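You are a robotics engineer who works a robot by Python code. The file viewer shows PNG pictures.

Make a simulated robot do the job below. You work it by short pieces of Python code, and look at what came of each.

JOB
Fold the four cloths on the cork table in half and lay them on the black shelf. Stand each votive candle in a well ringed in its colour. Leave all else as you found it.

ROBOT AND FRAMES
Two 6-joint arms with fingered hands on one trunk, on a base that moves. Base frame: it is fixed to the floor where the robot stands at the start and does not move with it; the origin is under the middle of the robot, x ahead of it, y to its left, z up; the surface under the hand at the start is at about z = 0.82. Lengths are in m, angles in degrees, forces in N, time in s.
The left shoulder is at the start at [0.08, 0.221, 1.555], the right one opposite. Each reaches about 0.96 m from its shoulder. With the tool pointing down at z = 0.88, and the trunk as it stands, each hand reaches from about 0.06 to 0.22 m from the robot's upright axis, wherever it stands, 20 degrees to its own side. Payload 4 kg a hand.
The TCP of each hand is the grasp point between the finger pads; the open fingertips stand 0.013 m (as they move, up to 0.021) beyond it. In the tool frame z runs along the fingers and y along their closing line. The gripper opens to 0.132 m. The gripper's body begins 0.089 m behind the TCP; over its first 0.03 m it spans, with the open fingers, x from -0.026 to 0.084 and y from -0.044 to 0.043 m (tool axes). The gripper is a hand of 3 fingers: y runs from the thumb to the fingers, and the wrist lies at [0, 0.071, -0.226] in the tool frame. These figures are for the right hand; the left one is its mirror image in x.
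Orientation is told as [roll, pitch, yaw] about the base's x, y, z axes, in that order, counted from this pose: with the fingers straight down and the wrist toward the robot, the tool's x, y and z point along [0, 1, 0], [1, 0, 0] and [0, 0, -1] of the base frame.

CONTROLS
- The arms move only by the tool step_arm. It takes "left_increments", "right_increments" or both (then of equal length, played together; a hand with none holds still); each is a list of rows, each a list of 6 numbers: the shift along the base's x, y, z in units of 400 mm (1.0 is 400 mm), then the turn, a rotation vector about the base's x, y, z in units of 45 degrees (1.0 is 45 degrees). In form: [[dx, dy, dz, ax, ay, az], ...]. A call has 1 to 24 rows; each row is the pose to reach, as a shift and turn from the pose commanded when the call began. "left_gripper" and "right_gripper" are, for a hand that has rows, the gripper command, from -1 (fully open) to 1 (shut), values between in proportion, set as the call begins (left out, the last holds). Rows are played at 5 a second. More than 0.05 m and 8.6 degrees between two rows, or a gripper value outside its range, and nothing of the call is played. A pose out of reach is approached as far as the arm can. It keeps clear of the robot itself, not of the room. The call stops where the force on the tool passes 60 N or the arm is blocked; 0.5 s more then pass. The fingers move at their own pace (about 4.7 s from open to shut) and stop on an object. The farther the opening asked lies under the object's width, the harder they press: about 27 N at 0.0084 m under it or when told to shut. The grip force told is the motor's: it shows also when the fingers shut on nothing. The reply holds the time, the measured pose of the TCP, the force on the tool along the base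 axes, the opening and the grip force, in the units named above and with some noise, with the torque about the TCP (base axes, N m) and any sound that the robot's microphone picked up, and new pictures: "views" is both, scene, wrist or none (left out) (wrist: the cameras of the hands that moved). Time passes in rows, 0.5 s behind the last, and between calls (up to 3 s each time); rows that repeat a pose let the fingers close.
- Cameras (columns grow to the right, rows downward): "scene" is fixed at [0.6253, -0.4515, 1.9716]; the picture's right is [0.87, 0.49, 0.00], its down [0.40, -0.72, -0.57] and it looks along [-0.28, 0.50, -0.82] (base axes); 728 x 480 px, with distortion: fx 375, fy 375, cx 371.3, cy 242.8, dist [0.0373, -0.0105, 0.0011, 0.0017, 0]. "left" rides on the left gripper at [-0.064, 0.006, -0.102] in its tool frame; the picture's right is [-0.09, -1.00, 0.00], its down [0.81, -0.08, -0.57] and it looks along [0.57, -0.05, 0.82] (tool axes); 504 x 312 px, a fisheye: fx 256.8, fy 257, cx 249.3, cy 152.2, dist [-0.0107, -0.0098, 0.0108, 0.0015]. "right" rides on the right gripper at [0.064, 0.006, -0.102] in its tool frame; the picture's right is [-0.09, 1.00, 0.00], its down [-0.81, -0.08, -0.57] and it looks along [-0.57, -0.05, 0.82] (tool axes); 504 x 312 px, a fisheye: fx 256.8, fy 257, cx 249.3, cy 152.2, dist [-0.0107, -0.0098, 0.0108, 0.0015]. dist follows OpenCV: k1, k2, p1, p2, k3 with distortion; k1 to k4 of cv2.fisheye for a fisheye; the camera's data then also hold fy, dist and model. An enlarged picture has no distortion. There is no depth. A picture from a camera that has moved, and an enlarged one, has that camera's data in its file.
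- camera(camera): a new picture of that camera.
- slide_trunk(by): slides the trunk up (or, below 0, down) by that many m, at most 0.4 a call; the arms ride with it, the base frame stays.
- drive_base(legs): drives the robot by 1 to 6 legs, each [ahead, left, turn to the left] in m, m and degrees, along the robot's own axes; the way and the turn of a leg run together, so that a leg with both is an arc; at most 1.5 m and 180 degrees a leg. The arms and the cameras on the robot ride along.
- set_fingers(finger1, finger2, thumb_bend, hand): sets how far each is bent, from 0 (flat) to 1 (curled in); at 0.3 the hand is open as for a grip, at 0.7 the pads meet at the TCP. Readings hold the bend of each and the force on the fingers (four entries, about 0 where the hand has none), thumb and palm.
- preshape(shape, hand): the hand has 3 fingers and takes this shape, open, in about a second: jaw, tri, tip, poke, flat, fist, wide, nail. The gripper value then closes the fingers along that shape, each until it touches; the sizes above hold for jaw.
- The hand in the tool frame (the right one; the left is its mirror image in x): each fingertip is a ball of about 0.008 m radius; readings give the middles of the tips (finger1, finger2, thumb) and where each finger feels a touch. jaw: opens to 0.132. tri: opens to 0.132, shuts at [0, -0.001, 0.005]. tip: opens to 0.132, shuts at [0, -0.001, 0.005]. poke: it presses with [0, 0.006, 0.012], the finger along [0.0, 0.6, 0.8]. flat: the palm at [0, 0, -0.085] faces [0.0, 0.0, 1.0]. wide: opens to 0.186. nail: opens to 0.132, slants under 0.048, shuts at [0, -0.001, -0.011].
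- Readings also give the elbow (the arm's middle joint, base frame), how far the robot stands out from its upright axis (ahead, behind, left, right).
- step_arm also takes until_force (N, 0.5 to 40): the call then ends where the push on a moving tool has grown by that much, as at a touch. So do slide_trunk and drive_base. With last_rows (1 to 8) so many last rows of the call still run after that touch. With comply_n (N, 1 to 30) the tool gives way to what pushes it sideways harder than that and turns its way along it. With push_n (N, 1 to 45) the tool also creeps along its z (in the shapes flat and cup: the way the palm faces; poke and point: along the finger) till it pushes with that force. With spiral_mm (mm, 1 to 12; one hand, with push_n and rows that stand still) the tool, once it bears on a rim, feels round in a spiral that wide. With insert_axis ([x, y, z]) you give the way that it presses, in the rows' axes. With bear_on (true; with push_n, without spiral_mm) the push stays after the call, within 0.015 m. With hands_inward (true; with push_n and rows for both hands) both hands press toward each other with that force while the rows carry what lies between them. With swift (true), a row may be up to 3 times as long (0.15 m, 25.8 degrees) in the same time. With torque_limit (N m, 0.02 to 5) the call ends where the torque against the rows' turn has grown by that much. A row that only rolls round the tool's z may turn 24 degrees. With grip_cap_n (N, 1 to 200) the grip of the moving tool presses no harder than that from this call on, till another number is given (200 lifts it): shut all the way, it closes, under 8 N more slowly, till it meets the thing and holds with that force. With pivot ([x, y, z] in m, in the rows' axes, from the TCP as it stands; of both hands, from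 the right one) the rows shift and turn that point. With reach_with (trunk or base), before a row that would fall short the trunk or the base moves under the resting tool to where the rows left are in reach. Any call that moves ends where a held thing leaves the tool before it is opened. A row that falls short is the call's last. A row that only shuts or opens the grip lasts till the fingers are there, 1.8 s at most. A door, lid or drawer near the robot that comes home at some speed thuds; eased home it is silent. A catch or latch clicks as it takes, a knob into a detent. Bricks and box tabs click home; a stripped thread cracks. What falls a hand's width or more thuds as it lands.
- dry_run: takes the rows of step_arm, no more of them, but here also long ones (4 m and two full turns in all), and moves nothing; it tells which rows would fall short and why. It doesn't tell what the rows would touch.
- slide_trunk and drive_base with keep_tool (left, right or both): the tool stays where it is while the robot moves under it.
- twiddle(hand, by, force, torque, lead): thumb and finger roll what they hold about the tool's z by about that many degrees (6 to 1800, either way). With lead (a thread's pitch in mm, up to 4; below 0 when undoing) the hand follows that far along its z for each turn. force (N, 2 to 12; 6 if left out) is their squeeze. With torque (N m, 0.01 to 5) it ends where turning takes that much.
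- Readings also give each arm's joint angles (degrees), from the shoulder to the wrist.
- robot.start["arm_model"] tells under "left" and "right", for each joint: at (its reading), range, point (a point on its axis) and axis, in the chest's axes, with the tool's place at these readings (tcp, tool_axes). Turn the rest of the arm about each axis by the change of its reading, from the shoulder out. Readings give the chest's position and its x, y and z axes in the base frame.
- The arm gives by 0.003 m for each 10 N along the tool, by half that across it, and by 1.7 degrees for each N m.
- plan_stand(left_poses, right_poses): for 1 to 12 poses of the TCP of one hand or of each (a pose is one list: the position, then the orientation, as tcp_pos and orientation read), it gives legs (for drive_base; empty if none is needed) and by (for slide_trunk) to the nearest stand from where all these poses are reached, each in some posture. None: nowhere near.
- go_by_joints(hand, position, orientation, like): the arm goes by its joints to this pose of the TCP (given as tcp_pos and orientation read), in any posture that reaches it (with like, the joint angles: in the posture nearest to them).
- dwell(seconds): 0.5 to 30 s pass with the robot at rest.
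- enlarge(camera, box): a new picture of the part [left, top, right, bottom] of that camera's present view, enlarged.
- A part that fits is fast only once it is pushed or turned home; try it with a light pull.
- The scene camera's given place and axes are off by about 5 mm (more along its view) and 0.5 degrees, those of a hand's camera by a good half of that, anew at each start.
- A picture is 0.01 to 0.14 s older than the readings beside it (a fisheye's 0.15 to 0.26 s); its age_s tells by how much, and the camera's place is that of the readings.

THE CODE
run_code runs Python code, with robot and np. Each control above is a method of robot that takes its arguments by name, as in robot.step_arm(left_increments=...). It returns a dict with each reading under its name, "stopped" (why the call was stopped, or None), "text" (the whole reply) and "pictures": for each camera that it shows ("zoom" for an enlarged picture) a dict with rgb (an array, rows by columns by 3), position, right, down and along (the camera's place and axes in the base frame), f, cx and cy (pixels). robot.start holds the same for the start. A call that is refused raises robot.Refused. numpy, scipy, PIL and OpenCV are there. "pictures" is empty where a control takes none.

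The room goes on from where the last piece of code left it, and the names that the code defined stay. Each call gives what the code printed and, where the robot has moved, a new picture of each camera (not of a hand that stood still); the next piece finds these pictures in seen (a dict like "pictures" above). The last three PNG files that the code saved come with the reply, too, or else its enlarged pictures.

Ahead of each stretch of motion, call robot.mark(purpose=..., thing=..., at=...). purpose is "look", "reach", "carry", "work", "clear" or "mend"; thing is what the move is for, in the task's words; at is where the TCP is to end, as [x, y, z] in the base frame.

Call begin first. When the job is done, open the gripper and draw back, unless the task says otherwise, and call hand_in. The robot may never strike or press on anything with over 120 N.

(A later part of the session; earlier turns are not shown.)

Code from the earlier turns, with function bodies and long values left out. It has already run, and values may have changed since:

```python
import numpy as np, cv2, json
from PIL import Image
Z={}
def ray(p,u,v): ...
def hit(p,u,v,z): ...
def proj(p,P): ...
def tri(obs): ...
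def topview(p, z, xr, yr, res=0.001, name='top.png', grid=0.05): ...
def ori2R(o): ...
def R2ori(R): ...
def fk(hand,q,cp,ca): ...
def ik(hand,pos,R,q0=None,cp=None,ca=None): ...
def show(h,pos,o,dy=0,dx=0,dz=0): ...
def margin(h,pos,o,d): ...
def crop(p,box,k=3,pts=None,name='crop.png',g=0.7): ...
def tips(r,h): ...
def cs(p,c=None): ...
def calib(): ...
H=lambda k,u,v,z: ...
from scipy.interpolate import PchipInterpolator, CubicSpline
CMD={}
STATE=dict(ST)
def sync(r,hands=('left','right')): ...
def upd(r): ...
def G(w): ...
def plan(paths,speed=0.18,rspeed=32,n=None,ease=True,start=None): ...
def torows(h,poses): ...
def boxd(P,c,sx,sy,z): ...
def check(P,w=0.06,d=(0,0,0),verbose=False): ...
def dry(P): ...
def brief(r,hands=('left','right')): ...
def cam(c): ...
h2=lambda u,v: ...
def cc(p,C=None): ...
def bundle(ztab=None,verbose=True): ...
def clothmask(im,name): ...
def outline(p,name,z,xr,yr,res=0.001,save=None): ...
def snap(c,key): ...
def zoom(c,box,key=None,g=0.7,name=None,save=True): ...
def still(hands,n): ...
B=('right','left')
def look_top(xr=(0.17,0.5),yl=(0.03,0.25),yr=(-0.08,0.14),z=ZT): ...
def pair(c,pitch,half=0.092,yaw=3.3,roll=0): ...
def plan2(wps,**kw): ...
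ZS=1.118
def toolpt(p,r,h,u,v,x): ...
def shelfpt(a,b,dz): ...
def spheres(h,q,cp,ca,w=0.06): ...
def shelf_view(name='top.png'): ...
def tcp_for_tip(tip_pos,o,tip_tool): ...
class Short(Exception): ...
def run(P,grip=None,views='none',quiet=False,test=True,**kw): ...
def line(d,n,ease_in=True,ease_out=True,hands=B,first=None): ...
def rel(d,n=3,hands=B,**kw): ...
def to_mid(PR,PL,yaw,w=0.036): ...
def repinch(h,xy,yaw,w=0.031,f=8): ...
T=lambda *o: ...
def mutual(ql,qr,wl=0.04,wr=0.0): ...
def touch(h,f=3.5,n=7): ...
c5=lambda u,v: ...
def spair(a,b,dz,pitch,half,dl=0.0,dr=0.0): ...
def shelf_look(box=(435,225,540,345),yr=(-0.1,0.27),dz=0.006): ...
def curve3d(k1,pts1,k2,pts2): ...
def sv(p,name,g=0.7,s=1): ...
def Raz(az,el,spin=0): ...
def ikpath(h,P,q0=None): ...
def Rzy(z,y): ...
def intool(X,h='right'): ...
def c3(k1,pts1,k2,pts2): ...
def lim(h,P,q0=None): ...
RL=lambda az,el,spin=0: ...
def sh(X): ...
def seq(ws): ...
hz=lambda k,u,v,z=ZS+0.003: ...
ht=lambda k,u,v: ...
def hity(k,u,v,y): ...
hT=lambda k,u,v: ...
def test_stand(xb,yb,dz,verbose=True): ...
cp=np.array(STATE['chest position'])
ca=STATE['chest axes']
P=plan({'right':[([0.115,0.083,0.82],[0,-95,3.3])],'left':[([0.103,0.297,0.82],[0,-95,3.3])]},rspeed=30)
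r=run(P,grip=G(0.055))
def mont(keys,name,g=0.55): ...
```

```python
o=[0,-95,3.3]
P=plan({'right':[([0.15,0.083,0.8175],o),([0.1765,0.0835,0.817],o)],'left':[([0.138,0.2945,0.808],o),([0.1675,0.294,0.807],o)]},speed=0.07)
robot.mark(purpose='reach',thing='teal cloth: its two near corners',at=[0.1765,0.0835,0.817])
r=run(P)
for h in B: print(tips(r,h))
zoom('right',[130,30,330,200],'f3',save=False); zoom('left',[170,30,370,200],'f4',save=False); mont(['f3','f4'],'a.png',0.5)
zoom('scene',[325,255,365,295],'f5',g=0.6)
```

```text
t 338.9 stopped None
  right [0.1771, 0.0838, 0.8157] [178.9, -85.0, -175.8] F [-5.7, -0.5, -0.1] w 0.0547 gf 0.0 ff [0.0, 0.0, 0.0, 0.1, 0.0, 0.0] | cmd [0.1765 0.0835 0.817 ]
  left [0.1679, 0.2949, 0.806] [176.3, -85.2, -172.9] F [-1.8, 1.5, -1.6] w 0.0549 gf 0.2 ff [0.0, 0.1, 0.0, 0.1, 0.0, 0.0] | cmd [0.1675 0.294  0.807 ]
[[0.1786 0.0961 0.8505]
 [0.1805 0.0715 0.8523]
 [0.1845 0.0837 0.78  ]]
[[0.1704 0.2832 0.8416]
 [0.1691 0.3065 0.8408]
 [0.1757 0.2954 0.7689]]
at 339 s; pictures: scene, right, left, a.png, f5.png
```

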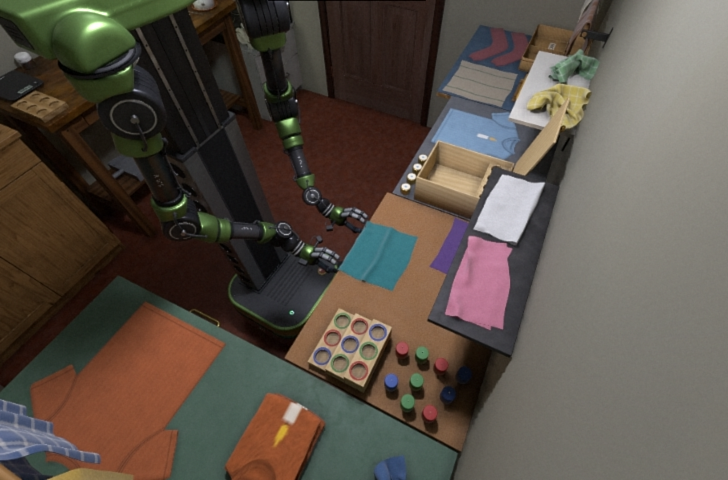

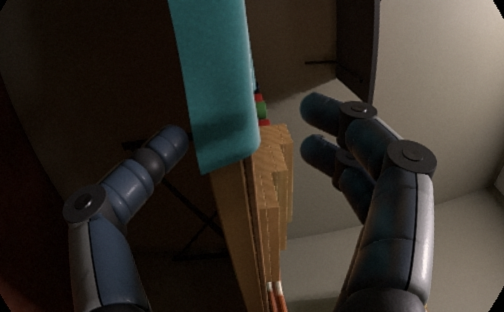

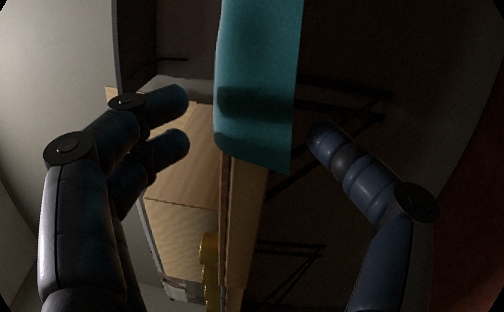

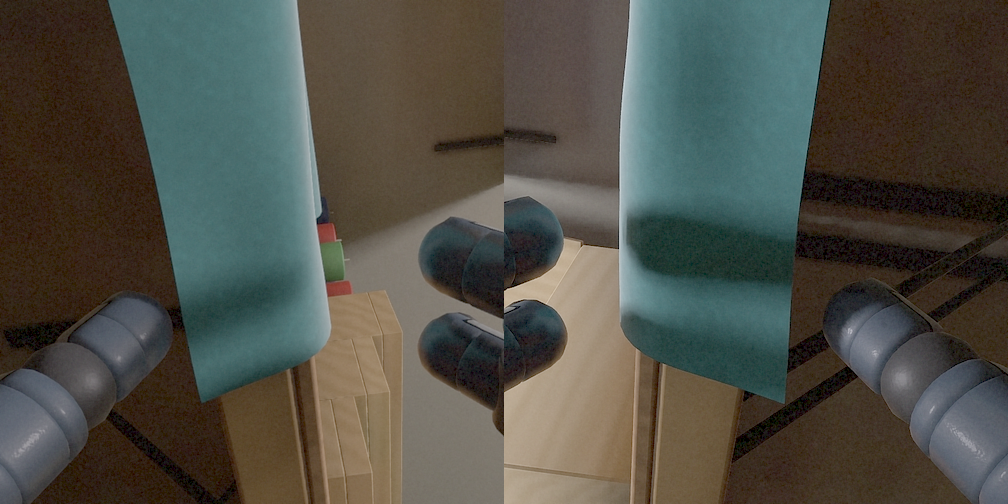

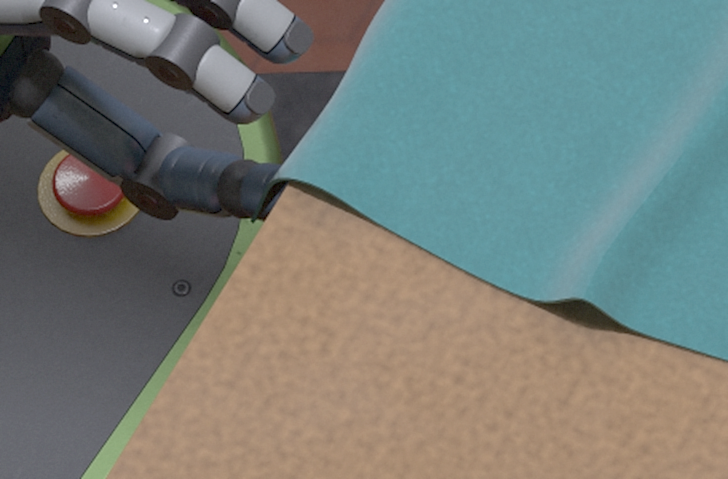

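```python
print(proj(cc(Z['f4']),[0.1641,0.3114,0.784]),T(('f2',412,350),('f4',279,403)))
print(proj(cc(Z['f3']),[0.181,0.066,0.793]))
print('R free edge',c3('f3',[(201,403),(183,320),(165,230),(140,110)],'f1',[(72,420),(77,380),(90,280),(100,160),(112,0),(125,-150)]))
print('L free edge',c3('f4',[(288,320),(298,220),(312,100)],'f2',[(412,350),(395,280),(372,180),(360,90),(353,0),(348,-100),(345,-200)]))
o_,d_=ray(cc(Z['f3']),201,403)
for t in (0.115,0.12,0.125,0.13,0.135): print((o_+t*d_).round(4))
```

```text
[[280.2159 402.3892]] (array([0.1634, 0.3111, 0.7843]), [3.5208210858730066e-05, 3.5208210858845574e-05])
[[201.9791 398.98  ]]
R free edge [[0.1808 0.065  0.7926]
 [0.1776 0.0891 0.7939]
 [0.1736 0.1099 0.7955]
 [0.1667 0.1311 0.7976]]
L free edge [[0.1682 0.2927 0.7857]
 [0.1717 0.2728 0.7876]
 [0.172  0.2521 0.7896]]
[0.1653 0.0762 0.7961]
[0.1693 0.0733 0.7952]
[0.1733 0.0704 0.7943]
[0.1773 0.0675 0.7934]
[0.1813 0.0647 0.7925]
at 339 s; pictures: none, as the robot has not moved
```

```python
def timed(pts,n):
    t=np.array([p[0] for p in pts]); X=np.array([p[1:] for p in pts]); return PchipInterpolator(t,X,axis=0)(np.arange(1,n+1)*0.2)
Ro=ori2R(o)
pr_=timed([(0,0.1765,0.817),(0.4,0.177,0.818),(1.0,0.1745,0.825),(1.5,0.1715,0.834),(2.0,0.1755,0.841)],10)
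pl_=timed([(0,0.1675,0.807),(0.4,0.1665,0.808),(1.0,0.161,0.817),(1.5,0.1555,0.831),(2.0,0.162,0.841)],10)
P={'right':[(np.array([x,0.0825,z]),Ro) for x,z in pr_],'left':[(np.array([x,0.2935,z]),Ro) for x,z in pl_]}
robot.mark(purpose='work',thing='teal cloth: take its two near corners',at=P['right'][-1][0].tolist())
r=run(P,grip=G(0.036))
for h in B: print(tips(r,h))
zoom('right',[130,30,330,230],'f3',save=False); zoom('left',[170,30,370,230],'f4',save=False); mont(['f3','f4'],'a.png',0.5)
zoom('scene',[325,205,415,295],'f5',g=0.6)
```

```text
t 341.4 stopped None
  right [0.1755, 0.0829, 0.8396] [179.0, -85.0, -175.9] F [-5.5, -0.8, -0.6] w 0.0359 gf 0.1 ff [0.1, 0.0, 0.1, 0.1, 0.0, 0.0] | cmd [0.1755 0.0825 0.841 ]
  left [0.162, 0.294, 0.8403] [176.4, -85.1, -173.1] F [-2.1, 1.4, -1.8] w 0.0366 gf 0.1 ff [0.0, 0.0, 0.1, 0.1, 0.0, 0.0] | cmd [0.162  0.2935 0.841 ]
[[0.1778 0.096  0.8653]
 [0.1796 0.0715 0.8668]
 [0.1816 0.0837 0.8135]]
[[0.1647 0.2821 0.866 ]
 [0.1641 0.3059 0.866 ]
 [0.1681 0.2944 0.8138]]
at 341 s; pictures: scene, right, left, a.png, f5.png
```

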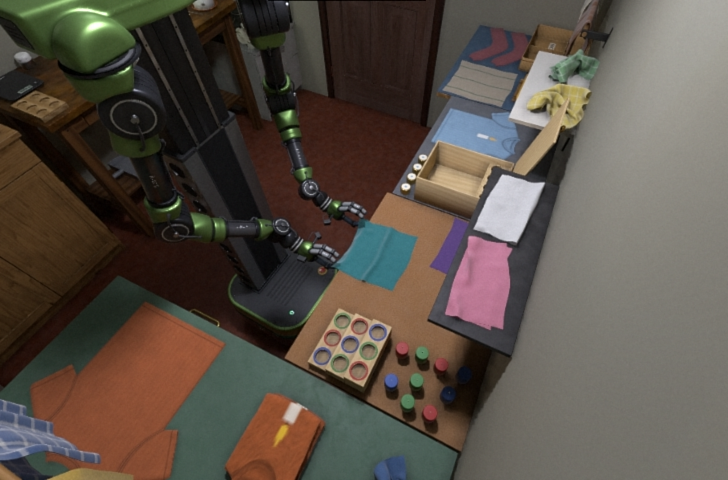

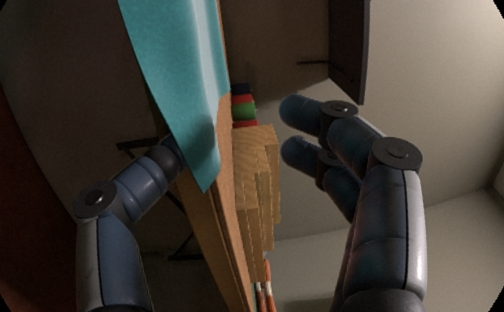

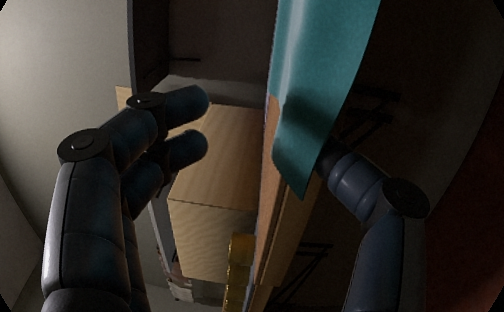

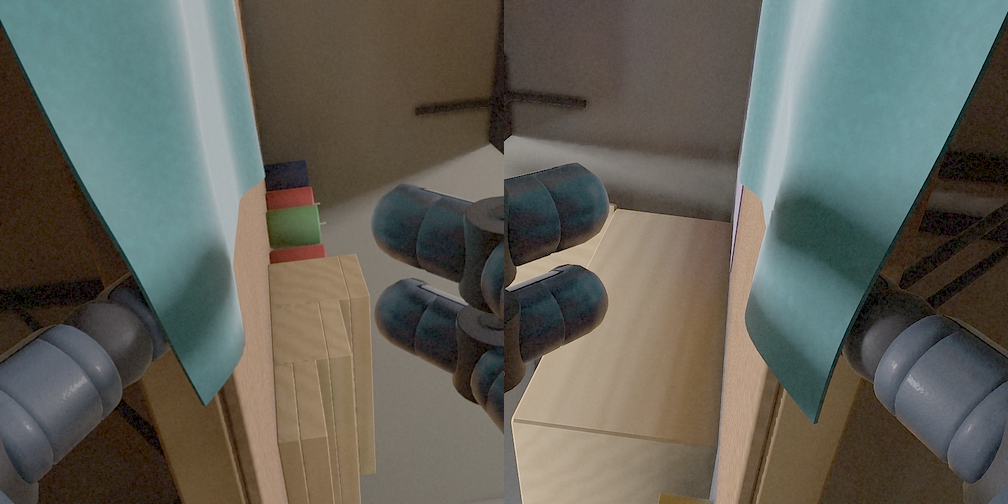

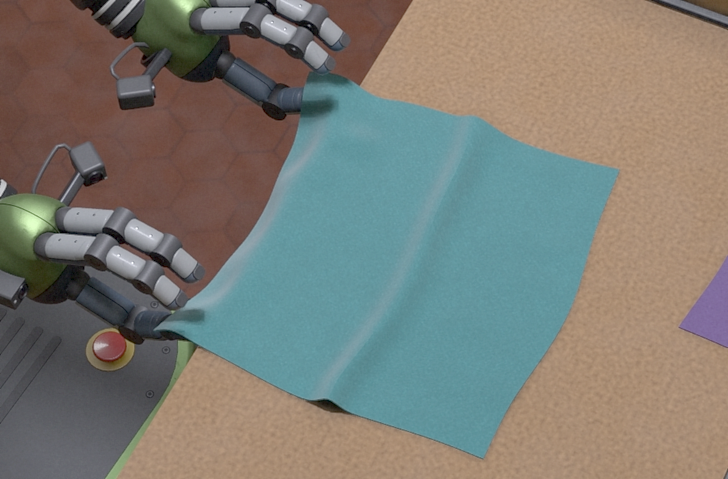

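```python
P=line({'right':[0.003,0,-0.012],'left':[0.003,0,-0.012]},7)
r=run({h:P[h]+[P[h][-1]] for h in B},grip=1)
print(r['right_fingertips'],r['left_fingertips'])
zoom('right',[150,50,330,230],'f3',save=False); zoom('left',[170,50,350,230],'f4',save=False); mont(['f3','f4'],'a.png',0.5)
```

```text
t 345.5 stopped None
  right [0.1787, 0.0827, 0.8282] [178.7, -85.0, -175.6] F [-5.2, 0.1, 0.3] w 0.0 gf 27.2 ff [0.0, 0.0, 0.0, 0.0, 0.1, 0.1] | cmd [0.1785 0.0825 0.829 ]
  left [0.1649, 0.2938, 0.8286] [176.2, -85.1, -172.9] F [-2.2, 0.1, -0.6] w 0.0 gf 27.2 ff [0.0, 0.0, 0.0, 0.0, 0.0, 0.0] | cmd [0.165  0.2935 0.829 ]
[[0.0116, 0.0054, 0.0048], [-0.0122, 0.0034, 0.0053], [0.0, -0.0028, 0.0042]] [[-0.012, 0.0032, 0.0052], [0.0123, 0.0035, 0.0057], [0.0007, -0.0042, 0.0042]]
at 345 s; pictures: scene, right, left, a.png
```

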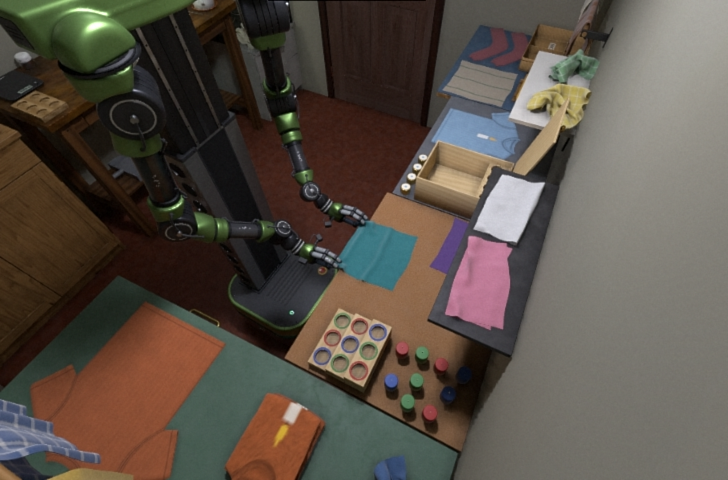

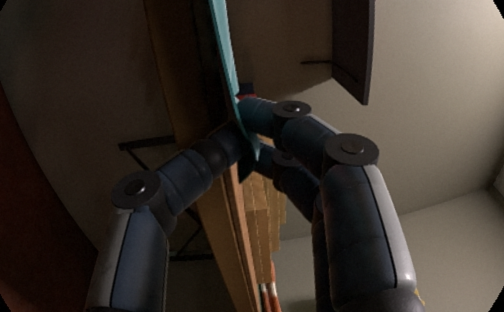

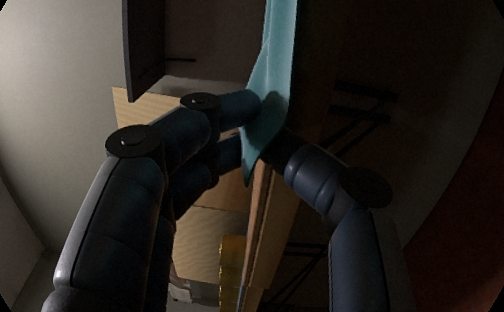

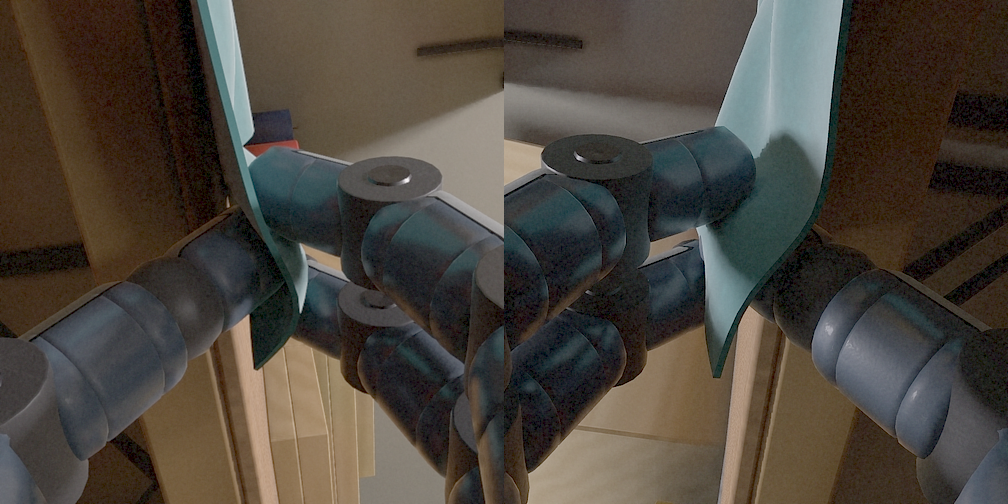

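```python
def tst(sets,d=(0,0,0)):
    for k,w in sets.items():
        s=k.ljust(8)
        for h in B:
            q,e,ea=ik(h,w[h][0],ori2R(w[h][1]),[-20 if h=='right' else -10,20,0,80,0,-70,0],cp+np.array(d),ca); s+=' %s %s %.3f'%(h[0],q[[0,1,3,4,5,6]].round(0).astype(int),e)
        print(s)
def Ms(b): return {'0':spair(0.0,b,0.27,-85,0.1),'1':spair(0.045,b,0.205,-78,0.1),'2':spair(0.14,b,0.115,-68,0.1),'3':spair(0.085,b,0.065,-55,0.1),'4':spair(0.052,b,0.04,-46,0.1),'5':spair(-0.04,b,0.06,-55,0.1)}
print('teal here'); tst(Ms(0.152))
print('teal trunk top'); tst(Ms(0.152),(0,0,0.11))
print('purple, left 0.12'); tst(Ms(0.42),(0,0.12,0))
for dz in (-0.05,-0.1): print('drag',dz); tst({'d0':pair([0.545,0.35,0.845],-30,0.095),'d1':pair([0.23,0.33,0.845],-26,0.095)},(0,0.12,dz))
```

```text
teal here
0        r [ -6  40 102  -3 -97   2] 0.000 l [-20  43  95 -16 -95  16] 0.000
1        r [ -6  43  88  -2 -93   2] 0.000 l [-18  46  81 -12 -91  17] 0.000
2        r [ -5  60  44  -2 -76   2] 0.000 l [-15  65  32  -8 -71  18] 0.000
3        r [ -5  55  53  -1 -93   2] 0.000 l [-15  59  44  -4 -88  18] 0.000
4        r [  -5   54   54   -1 -102    2] 0.000 l [-15  58  45  -1 -97  18] 0.000
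5        r [  -6   34   92   -2 -111    2] 0.000 l [ -19   37   85   -5 -108   20] 0.000
teal trunk top
0        r [ -6  30  98  -3 -83   2] 0.000 l [-20  33  92 -16 -83  19] 0.000
1        r [ -6  35  82  -2 -79   2] 0.000 l [-18  38  75 -13 -78  20] 0.000
2        r [ -5  61  24  -2 -57   3] 0.000 l [-14  66  12  -9 -50  21] 0.011
3        r [ -5  53  38  -1 -76   2] 0.000 l [-15  64  16  -4 -65  20] 0.000
4        r [ -5  52  39  -1 -85   2] 0.000 l [-15  60  22  -1 -76  19] 0.000
5        r [ -6  27  83  -1 -96   2] 0.000 l [-19  31  76  -5 -93  21] 0.000
purple, left 0.12
0        r [-22  43  97 -14 -96  12] 0.000 l [ -4  38 106  -5 -99   5] 0.000
1        r [-21  46  82 -11 -91  13] 0.000 l [ -4  40  92  -4 -95   5] 0.000
2        r [-18  65  35  -8 -72  15] 0.000 l [ -3  54  54  -2 -81   5] 0.000
3        r [-18  59  45  -5 -89  14] 0.000 l [ -3  50  61  -1 -96   6] 0.000
4        r [-18  58  46  -2 -99  15] 0.000 l [  -3   49   62    0 -105    6] 0.000
5        r [ -21   37   87   -6 -109   16] 0.000 l [  -4   31   96   -1 -112    7] 0.000
drag -0.05
d0       r [-18  55  12   2 -70  13] 0.035 l [ -3  54  12   2 -73   5] 0.016
d1       r [ -30    5   95    6 -113   28] 0.000 l [  -8   -4  104    4 -113   12] 0.000
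drag -0.1
d0       r [-19  59  12   2 -76  14] 0.021 l [ -3  58  12   2 -80   5] 0.002
d1       r [ -30    3  104    6 -115   29] 0.008 l [  -8   -6  112    4 -115   13] 0.008
at 345 s; pictures: none, as the robot has not moved
```

```python
bc=0.158
ws=[pair([0.19,0.186,0.87],-90,0.104),pair([0.27,0.165,1.0],-80,0.101),pair([0.37,0.135,1.17],-76,0.101),pair([0.47,0.105,1.34],-82,0.101),spair(0.005,bc,0.275,-85,0.101)]
P=plan(seq(ws),speed=0.17)
Ql=lim('left',P); Qr=lim('right',P); check(P,0); print(len(Ql),min(mutual(a,b,0,0) for a,b in zip(Ql,Qr)))
robot.mark(purpose='carry',thing='teal cloth',at=ws[-1]['right'][0].tolist())
r=run(P); print(r['right_fingertips'],r['left_fingertips'])
zoom('left',[400,0,504,312],'c1',g=0.6)
zoom('right',[0,0,100,312],'c2',g=0.6)
zoom('scene',[410,160,570,320],'c3',g=0.7)
```

```text
left err 0.0 elbow 76.0 123.0 q5 -104.0 -29.0 q4 -80.0 -13.0 maxstep 20.0 end [-19.  44.   0.  95. -15. -96.  15.]
right err 0.0 elbow 72.0 124.0 q5 -104.0 -41.0 q4 -72.0 -3.0 maxstep 15.0 end [ -7.  42.   0. 100.  -3. -97.   2.]
right 23 rows; err 0.0000 0.0 wristmargin 11.0 {'shelf': (0.17, 13.0, 'thumb'), 'box': (0.368, 4.0, 'cam'), 'wall': (0.185, 22.0, 'fing')} q end [ -7.  41.   0. 100.  -3. -97.   2.]
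left 23 rows; err 0.0000 0.0 wristmargin 11.3 {'shelf': (0.17, 13.0, 'thumb'), 'box': (0.2, 3.0, 'fing'), 'wall': (0.185, 22.0, 'fing')} q end [-19.  44.   0.  95. -15. -95.  15.]
23 (0.025, 'cam', 'cam')
t 351.3 stopped None
  right [0.5659, -0.0193, 1.3915] [-0.1, -85.2, 3.3] F [-4.9, -0.5, -0.3] w 0.0 gf 27.1 ff [0.0, 0.1, 0.0, 0.1, 0.1, 0.0] | cmd [ 0.5657 -0.0198  1.393 ]
  left [0.5548, 0.1818, 1.3917] [2.2, -85.1, 0.7] F [-1.5, 0.8, -1.3] w 0.0 gf 27.1 ff [0.0, 0.0, 0.0, 0.1, 0.0, 0.0] | cmd [0.5541 0.1819 1.393 ]
[[0.0116, 0.0054, 0.0048], [-0.0122, 0.0034, 0.0053], [0.0, -0.0028, 0.0042]] [[-0.012, 0.0032, 0.0052], [0.0123, 0.0035, 0.0057], [0.0007, -0.0042, 0.0042]]
at 352 s; pictures: scene, right, left, c1.png, c2.png, c3.png
```

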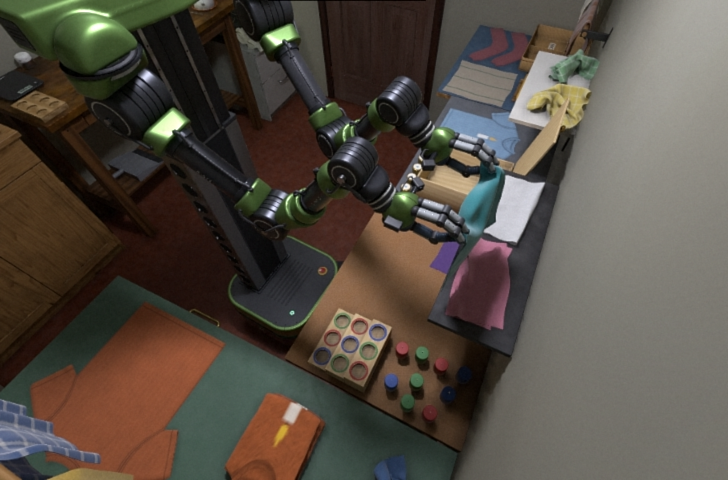

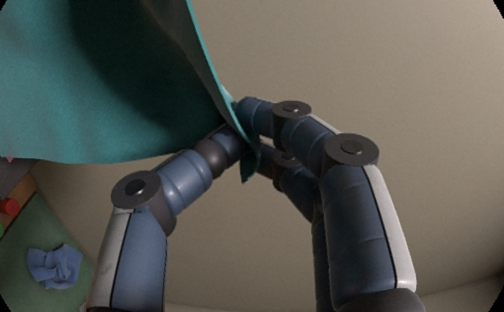

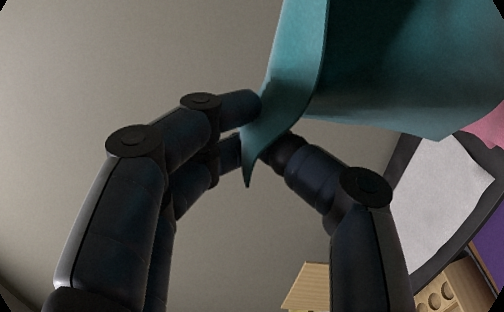

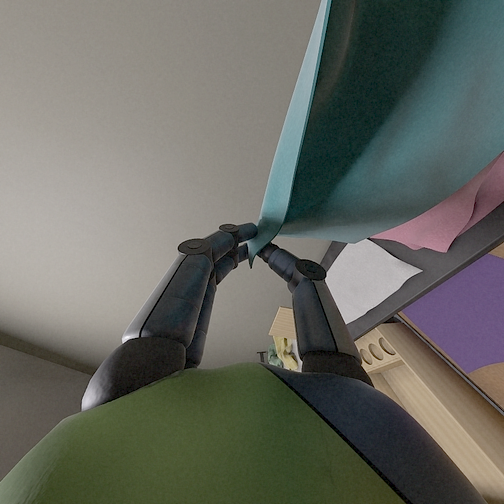

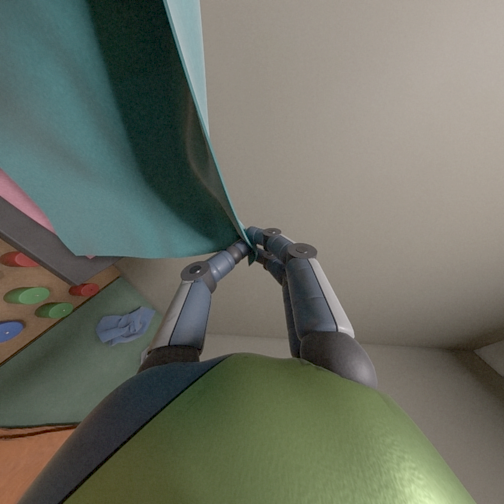

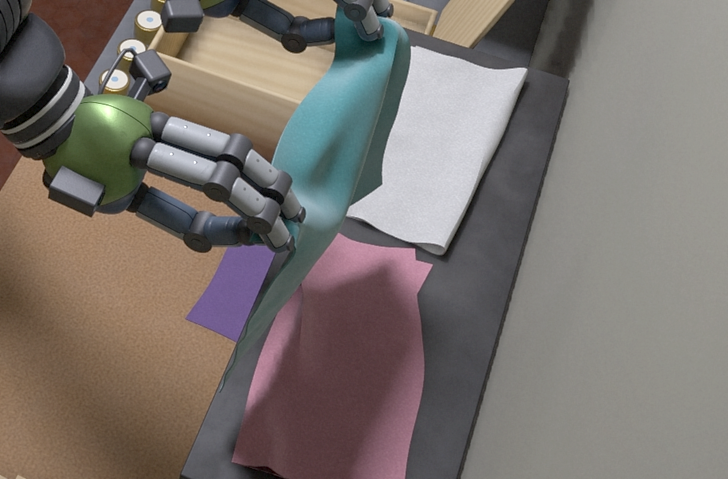

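```python
for a,b in [(('c2',72,255),('c3',221,393)),(('c1',352,243),('c3',382,184))]:
    X=T(a,b); print(sh(X[0]),X[1])
zoom('left',[400,0,504,312],'c1',g=0.6)
zoom('right',[0,0,100,312],'c2',g=0.6)
zoom('scene',[410,160,570,320],'c3',g=0.7)
```

```text
[0.0051 0.056  0.0514] [0.0016578386712920977, 0.001657838671292012]
[0.0634 0.2825 0.0932] [0.002829970735971234, 0.002829970735971189]
at 353 s; pictures: c1.png, c2.png, c3.png
```

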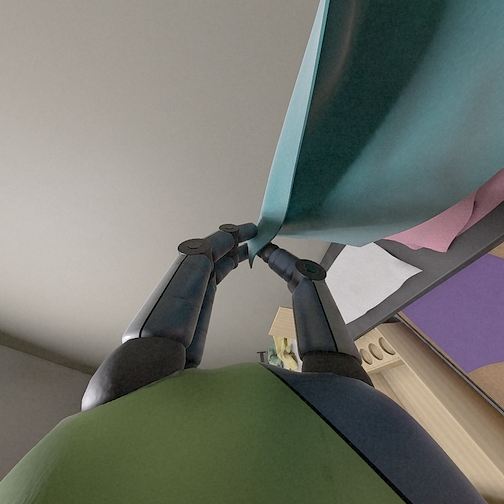

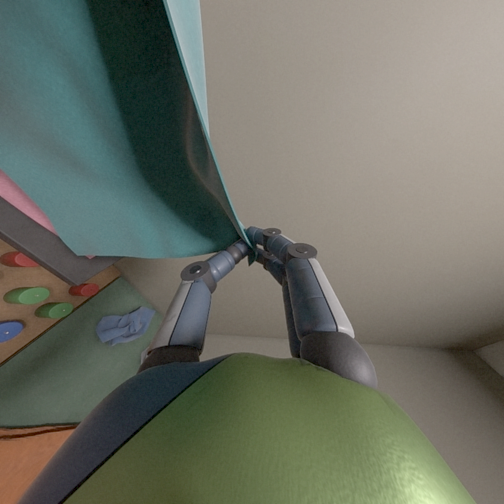

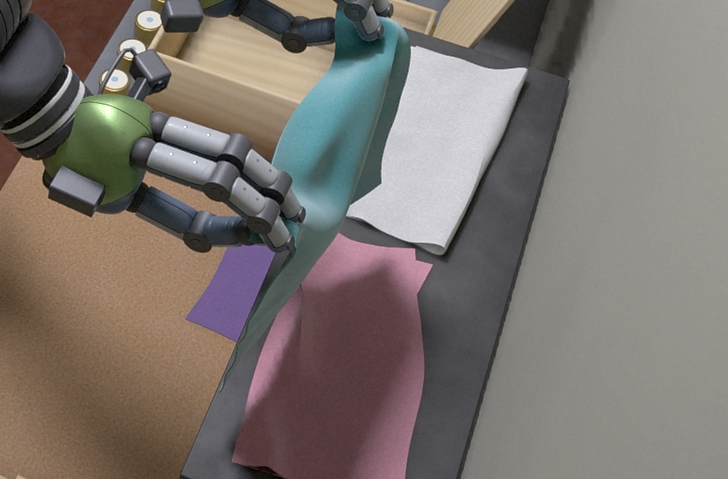

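```python
X=T(('c1',358,246),('c3',381,184)); print(sh(X[0]),X[1])
bc=0.154
P=plan(seq([spair(0.03,0.156,0.24,-77,0.104),spair(0.062,bc,0.203,-73,0.104),spair(0.09,bc,0.175,-71,0.104)]),speed=0.08)
Ql=lim('left',P); Qr=lim('right',P)
robot.mark(purpose='work',thing='teal cloth: lay its lower half on the black shelf',at=spair(0.155,bc,0.11,-70,0.104)['right'][0].tolist())
r=run(P); print(r['right_fingertips'],r['left_fingertips'])
zoom('left',[400,0,504,312],'c1',g=0.6)
zoom('right',[0,0,100,312],'c2',g=0.6)
zoom('scene',[410,160,570,320],'c3',g=0.7)
```

```text
[0.0619 0.2881 0.0827] [0.00026662262503136694, 0.00026662262503139404]
left err 0.0 elbow 64.0 94.0 q5 -98.0 -88.0 q4 -15.0 -9.0 maxstep 4.0 end [-16.  54.   0.  64.  -9. -88.  17.]
right err 0.0 elbow 70.0 99.0 q5 -100.0 -91.0 q4 -3.0 -2.0 maxstep 4.0 end [ -5.  51.   0.  70.  -2. -91.   2.]
t 355.3 stopped None
  right [0.6515, -0.0208, 1.2912] [-0.1, -71.2, 3.3] F [-4.4, -1.2, 0.4] w 0.0 gf 27.3 ff [0.0, 0.0, 0.0, 0.0, 0.0, 0.0] | cmd [ 0.651  -0.0219  1.293 ]
  left [0.6397, 0.1865, 1.2919] [0.0, -71.1, 3.1] F [-1.2, 0.4, -1.0] w 0.0 gf 26.8 ff [0.0, 0.0, 0.1, 0.1, 0.0, 0.0] | cmd [0.639  0.1858 1.293 ]
[[0.0116, 0.0054, 0.0048], [-0.0122, 0.0034, 0.0053], [0.0, -0.0028, 0.0042]] [[-0.012, 0.0032, 0.0052], [0.0123, 0.0035, 0.0057], [0.0007, -0.0042, 0.0042]]
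at 356 s; pictures: scene, right, left, c1.png, c2.png, c3.png
```

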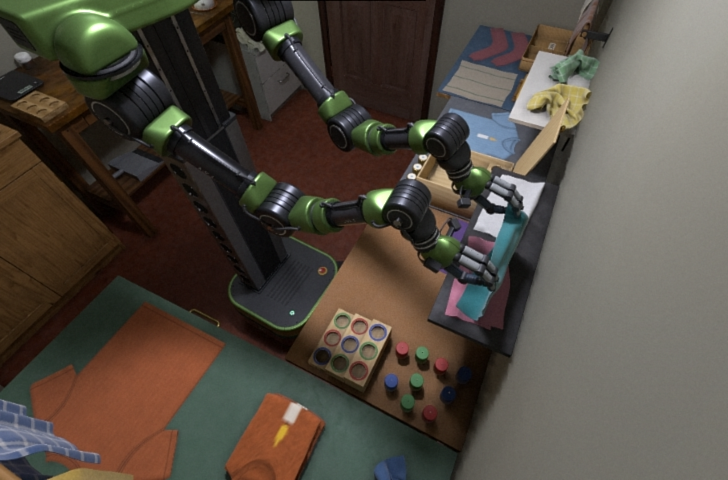

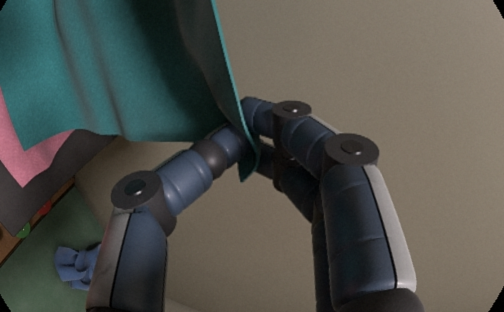

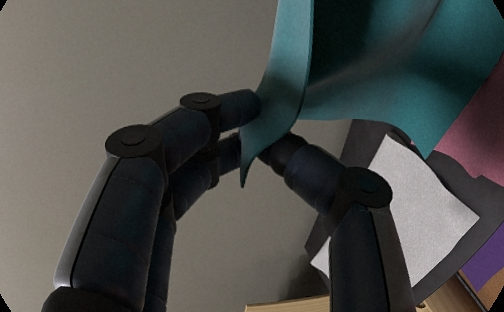

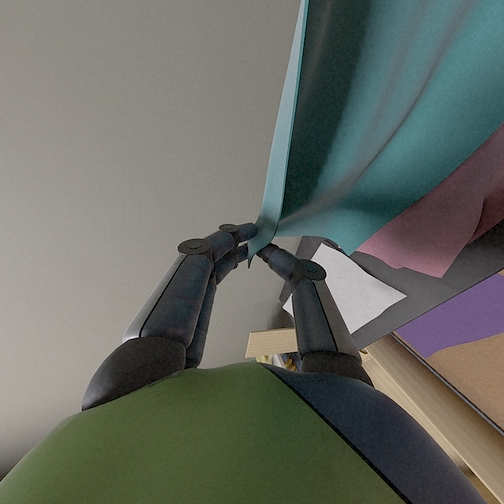

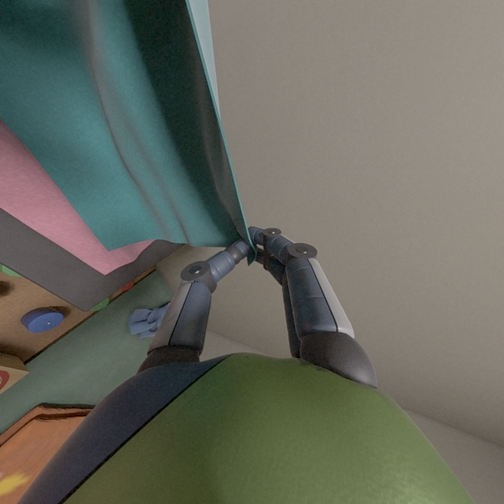

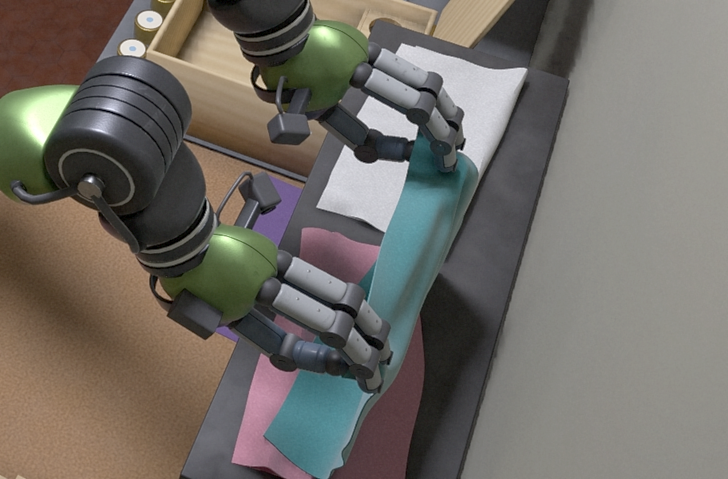

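```python
X=T(('c2',108,250),('c3',264,436)); print(sh(X[0]),X[1])
for z in (0.006,0.02,0.035):
    print(z,[hz('c1',*p,ZS+z) for p in [(348,256),(400,218),(450,172),(504,124)]],[hz('c2',*p,ZS+z) for p in [(0,122),(50,188)]])
print([sh(x) for x in c3('c3',[(377,262),(366,282),(300,372),(282,405)],'c1',[(348,256),(400,218),(450,172),(504,124),(650,0)])])
zoom('left',[370,40,504,180],'c4',g=0.6)
```

```text
[0.0491 0.0548 0.0164] [0.0003067864969407935, 0.0003067864969410095]
0.006 [array([0.0894, 0.2972, 0.006 ]), array([0.0686, 0.2278, 0.006 ]), array([0.062 , 0.1844, 0.006 ]), array([0.057, 0.156, 0.006])] [array([0.0581, 0.1595, 0.006 ]), array([0.0526, 0.1179, 0.006 ])]
0.02 [array([0.0832, 0.2905, 0.02  ]), array([0.0639, 0.2259, 0.02  ]), array([0.0578, 0.1854, 0.02  ]), array([0.0531, 0.159 , 0.02  ])] [array([0.0541, 0.1565, 0.02  ]), array([0.049 , 0.1178, 0.02  ])]
0.035 [array([0.0766, 0.2834, 0.035 ]), array([0.0588, 0.2238, 0.035 ]), array([0.0532, 0.1866, 0.035 ]), array([0.0488, 0.1622, 0.035 ])] [array([0.0499, 0.1534, 0.035 ]), array([0.0452, 0.1176, 0.035 ])]
[array([ 0.0855,  0.274 , -0.004 ]), array([ 0.0834,  0.2568, -0.0148]), array([ 0.0579,  0.1383, -0.0087]), array([ 0.0543,  0.1074, -0.0191])]
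at 356 s; pictures: c4.png
```

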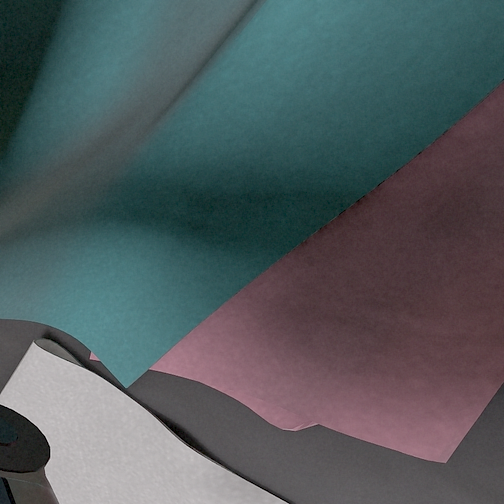

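```python
bc=0.145
robot.mark(purpose='mend',thing='teal cloth: square its bottom edge',at=spair(0.03,bc,0.25,-77,0.104)['right'][0].tolist())
P=plan(seq([spair(0.06,0.152,0.21,-73,0.104,dl=-0.008),spair(0.028,bc,0.25,-77,0.1025,dl=-0.03)]),speed=0.09)
P2=plan(seq([spair(0.042,bc,0.217,-75,0.1025,dl=-0.03),spair(0.075,0.148,0.18,-71,0.1035,dl=-0.02)]),speed=0.07,start={h:P[h][-1] for h in B})
r=run({h:P[h]+P2[h] for h in B}); print(r['right_fingertips'],r['left_fingertips'])
zoom('left',[400,0,504,312],'c1',g=0.6)
zoom('right',[0,0,100,312],'c2',g=0.6)
zoom('scene',[410,170,570,330],'c3',g=0.7)
```

```text
t 359.7 stopped None
  right [0.6365, -0.027, 1.296] [-0.1, -71.2, 3.1] F [-4.2, -1.5, 0.4] w 0.0 gf 26.8 ff [0.0, 0.0, 0.1, 0.0, 0.0, 0.0] | cmd [ 0.6363 -0.0283  1.298 ]
  left [0.6053, 0.1781, 1.2968] [0.3, -71.0, 2.5] F [-1.1, 0.2, -1.2] w 0.0 gf 26.3 ff [0.1, 0.0, 0.1, 0.0, 0.0, 0.1] | cmd [0.6044 0.1772 1.298 ]
[[0.0116, 0.0054, 0.0048], [-0.0122, 0.0034, 0.0053], [0.0, -0.0028, 0.0042]] [[-0.012, 0.0032, 0.0052], [0.0123, 0.0035, 0.0057], [0.0007, -0.0042, 0.0042]]
at 360 s; pictures: scene, right, left, c1.png, c2.png, c3.png
```

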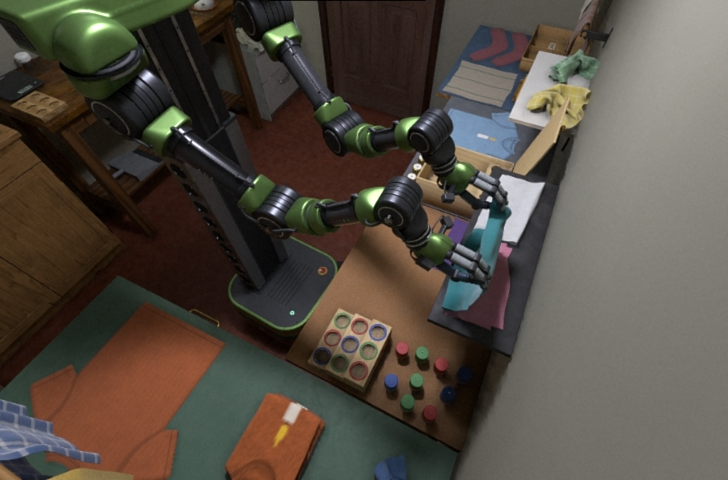

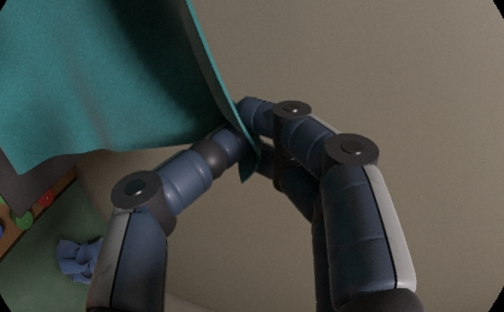

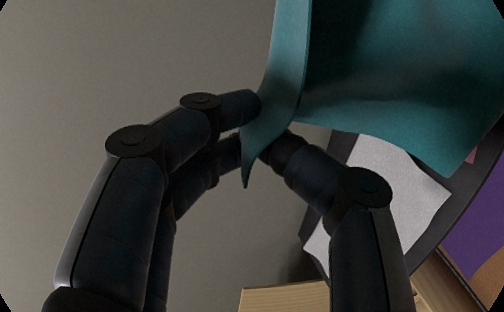

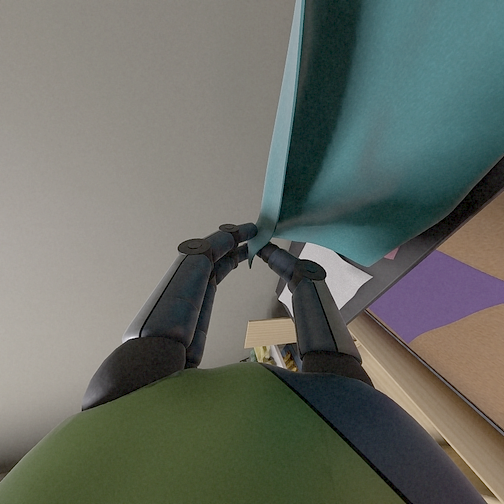

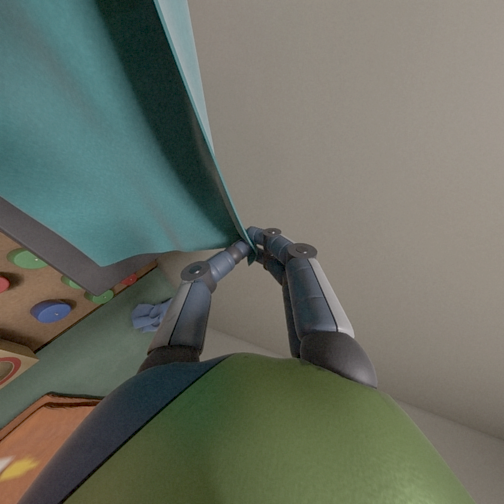

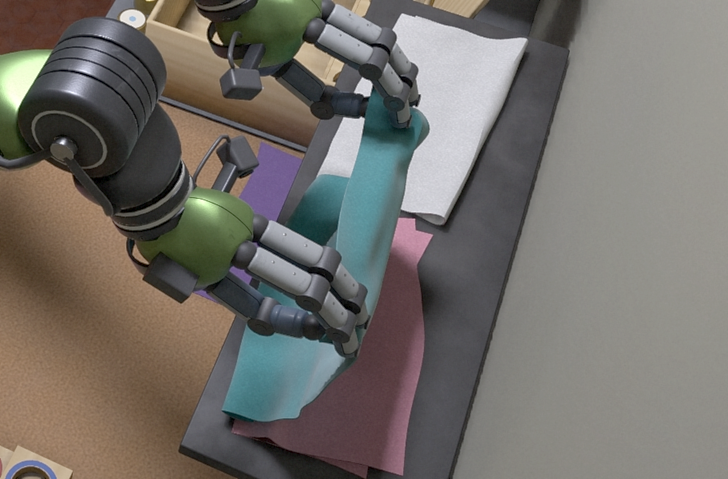

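```python
X=T(('c2',102,266),('c3',222,410)); print(sh(X[0]),X[1])
X=T(('c1',367,268),('c3',318,175)); print(sh(X[0]),X[1])
for z in (0.006,0.02):
    print(z,[hz('c1',*p,ZS+z) for p in [(367,268),(410,238),(455,205),(504,157)]],[hz('c2',*p,ZS+z) for p in [(0,197),(50,232),(102,266)]],[hz('c3',*p,ZS+z) for p in [(318,175),(302,197),(288,222),(240,350),(222,410)]])
```

```text
[0.0204 0.0359 0.0185] [3.9875764156662935e-05, 3.987576415671679e-05]
[0.0187 0.2796 0.0364] [0.0005459509517185024, 0.0005459509517187755]
0.006 [array([0.0274, 0.2937, 0.006 ]), array([0.0162, 0.2386, 0.006 ]), array([0.0097, 0.2018, 0.006 ]), array([0.0098, 0.1682, 0.006 ])] [array([0.0133, 0.1105, 0.006 ]), array([0.0162, 0.0797, 0.006 ]), array([0.0226, 0.0313, 0.006 ])] [array([0.0183, 0.3047, 0.006 ]), array([0.0127, 0.2742, 0.006 ]), array([0.0099, 0.242 , 0.006 ]), array([0.0148, 0.1003, 0.006 ]), array([0.0201, 0.0422, 0.006 ])]
0.02 [array([0.0232, 0.287 , 0.02  ]), array([0.0127, 0.2356, 0.02  ]), array([0.0067, 0.2013, 0.02  ]), array([0.0068, 0.17  , 0.02  ])] [array([0.0114, 0.1105, 0.02  ]), array([0.0141, 0.0817, 0.02  ]), array([0.0201, 0.0365, 0.02  ])] [array([0.0186, 0.2934, 0.02  ]), array([0.0131, 0.2633, 0.02  ]), array([0.0104, 0.2317, 0.02  ]), array([0.0152, 0.0923, 0.02  ]), array([0.0205, 0.0352, 0.02  ])]
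at 360 s; pictures: none, as the robot has not moved
```

```python
bc=0.153
P=plan(seq([spair(0.108,0.151,0.143,-67,0.104,dl=-0.008),spair(0.136,bc,0.108,-63,0.104)]),speed=0.08); lim('left',P); check(P,0)
robot.mark(purpose='work',thing='teal cloth: lay its lower half on the black shelf',at=P['right'][-1][0].tolist())
r=run(P); print(r['right_fingertips'],r['left_fingertips'])
zoom('left',[400,0,504,312],'c1',g=0.6)
zoom('right',[0,0,100,312],'c2',g=0.6)
zoom('scene',[410,185,570,345],'c3',g=0.7)
```

```text
left err 0.0 elbow 27.0 73.0 q5 -94.0 -73.0 q4 -10.0 -6.0 maxstep 8.0 end [-14.  69.   0.  27.  -6. -73.  18.]
right 9 rows; err 0.0000 0.0 wristmargin 21.1 {'shelf': (0.065, 8.0, 'thumb'), 'box': (0.552, 8.0, 'cam'), 'wall': (0.052, 8.0, 'fing')} q end [ -5.  62.   0.  43.  -2. -81.   2.]
left 9 rows; err 0.0000 0.0 wristmargin 20.7 {'shelf': (0.065, 8.0, 'thumb'), 'box': (0.342, 0.0, 'elbow'), 'wall': (0.052, 8.0, 'fing')} q end [-14.  66.   0.  32.  -6. -76.  17.]
t 363.0 stopped None
  right [0.6971, -0.02, 1.2255] [-0.1, -63.1, 3.3] F [-3.4, -1.3, -0.1] w 0.0 gf 27.2 ff [0.1, 0.0, 0.0, 0.0, 0.0, 0.0] | cmd [ 0.697  -0.0203  1.226 ]
  left [0.6856, 0.1887, 1.2242] [0.3, -62.8, 3.0] F [-0.7, 0.5, -0.7] w 0.0 gf 26.6 ff [0.0, 0.0, 0.0, 0.0, 0.1, 0.0] | cmd [0.685  0.1874 1.226 ]
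[[0.0116, 0.0054, 0.0048], [-0.0122, 0.0034, 0.0053], [0.0, -0.0028, 0.0042]] [[-0.012, 0.0032, 0.0052], [0.0123, 0.0035, 0.0057], [-0.0006, -0.0046, 0.0042]]
at 363 s; pictures: scene, right, left, c1.png, c2.png, c3.png
```

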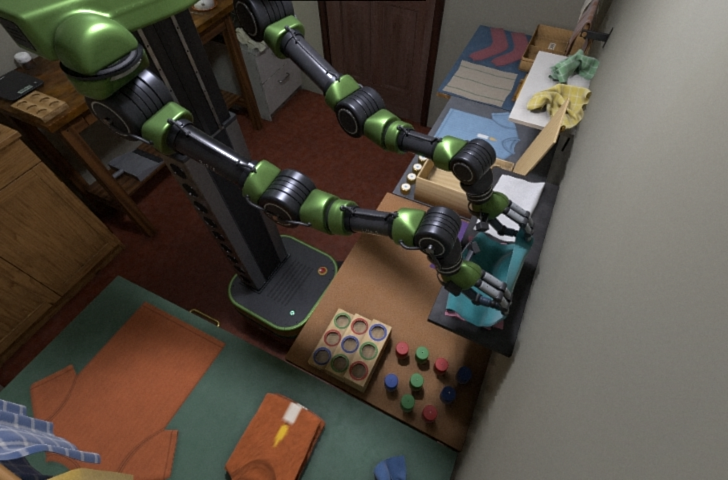

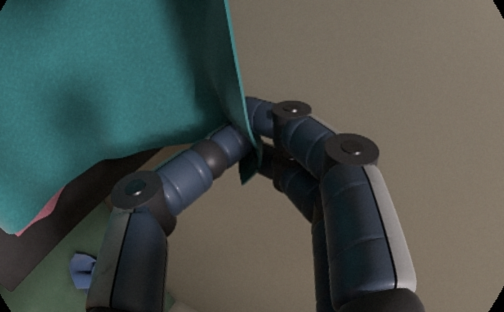

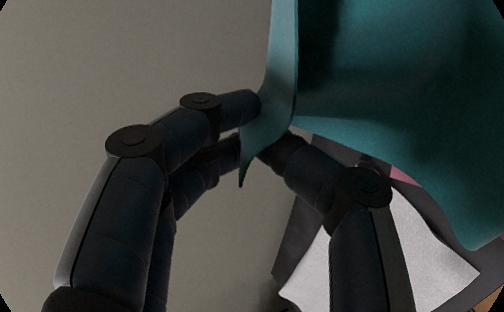

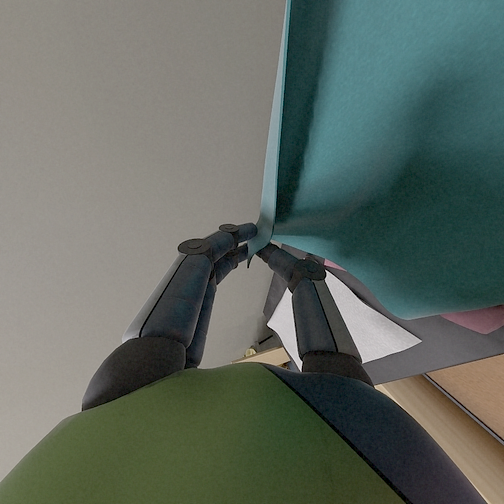

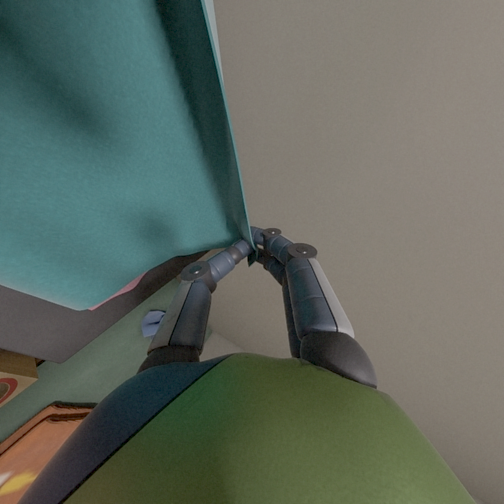

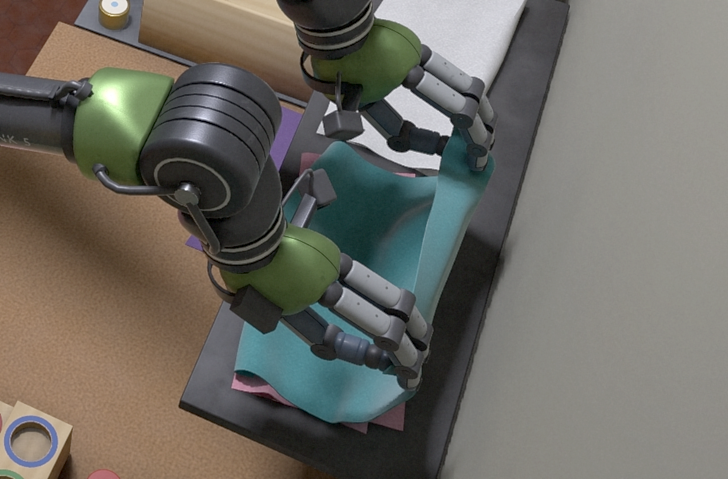

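```python
X=T(('c2',82,310),('c3',234,371)); print(sh(X[0]),X[1])
X=T(('c1',400,319),('c3',333,141)); print(sh(X[0]),X[1])
print([sh(x) for x in c3('c3',[(320,155),(303,178),(288,205)],'c1',[(400,319),(440,314),(470,309),(504,304),(600,290),(750,270)])])
print('left side',[sh(x) for x in c3('c3',[(345,142),(360,153),(385,170),(415,177)],'c1',[(400,319),(388,310),(375,292),(345,268),(310,252),(280,240)])])
print('pink',hz('c3',231,388),hz('c3',303,153,ZS+0.017),hz('c3',402,431),hz('c3',366,432))
zoom('scene',[465,215,515,265],'c5',g=0.6)
zoom('left',[400,170,504,290],'c4',g=0.55)
```

```text
[0.031  0.0369 0.0157] [0.00031694327023759275, 0.0003169432702375126]
[0.0351 0.282  0.026 ] [0.0008375877471304475, 0.0008375877471301496]
[array([0.0285, 0.2711, 0.0153]), array([0.0234, 0.2052, 0.0626]), array([0.0152, 0.206 , 0.0211])]
left side [array([0.0443, 0.2604, 0.0583]), array([0.0592, 0.2542, 0.0589]), array([0.0848, 0.2671, 0.0325]), array([0.1105, 0.2726, 0.031 ])]
pink [0.0334 0.0282 0.003 ] [0.0141 0.2652 0.017 ] [0.1664 0.0529 0.003 ] [0.1412 0.0397 0.003 ]
at 363 s; pictures: c5.png, c4.png
```

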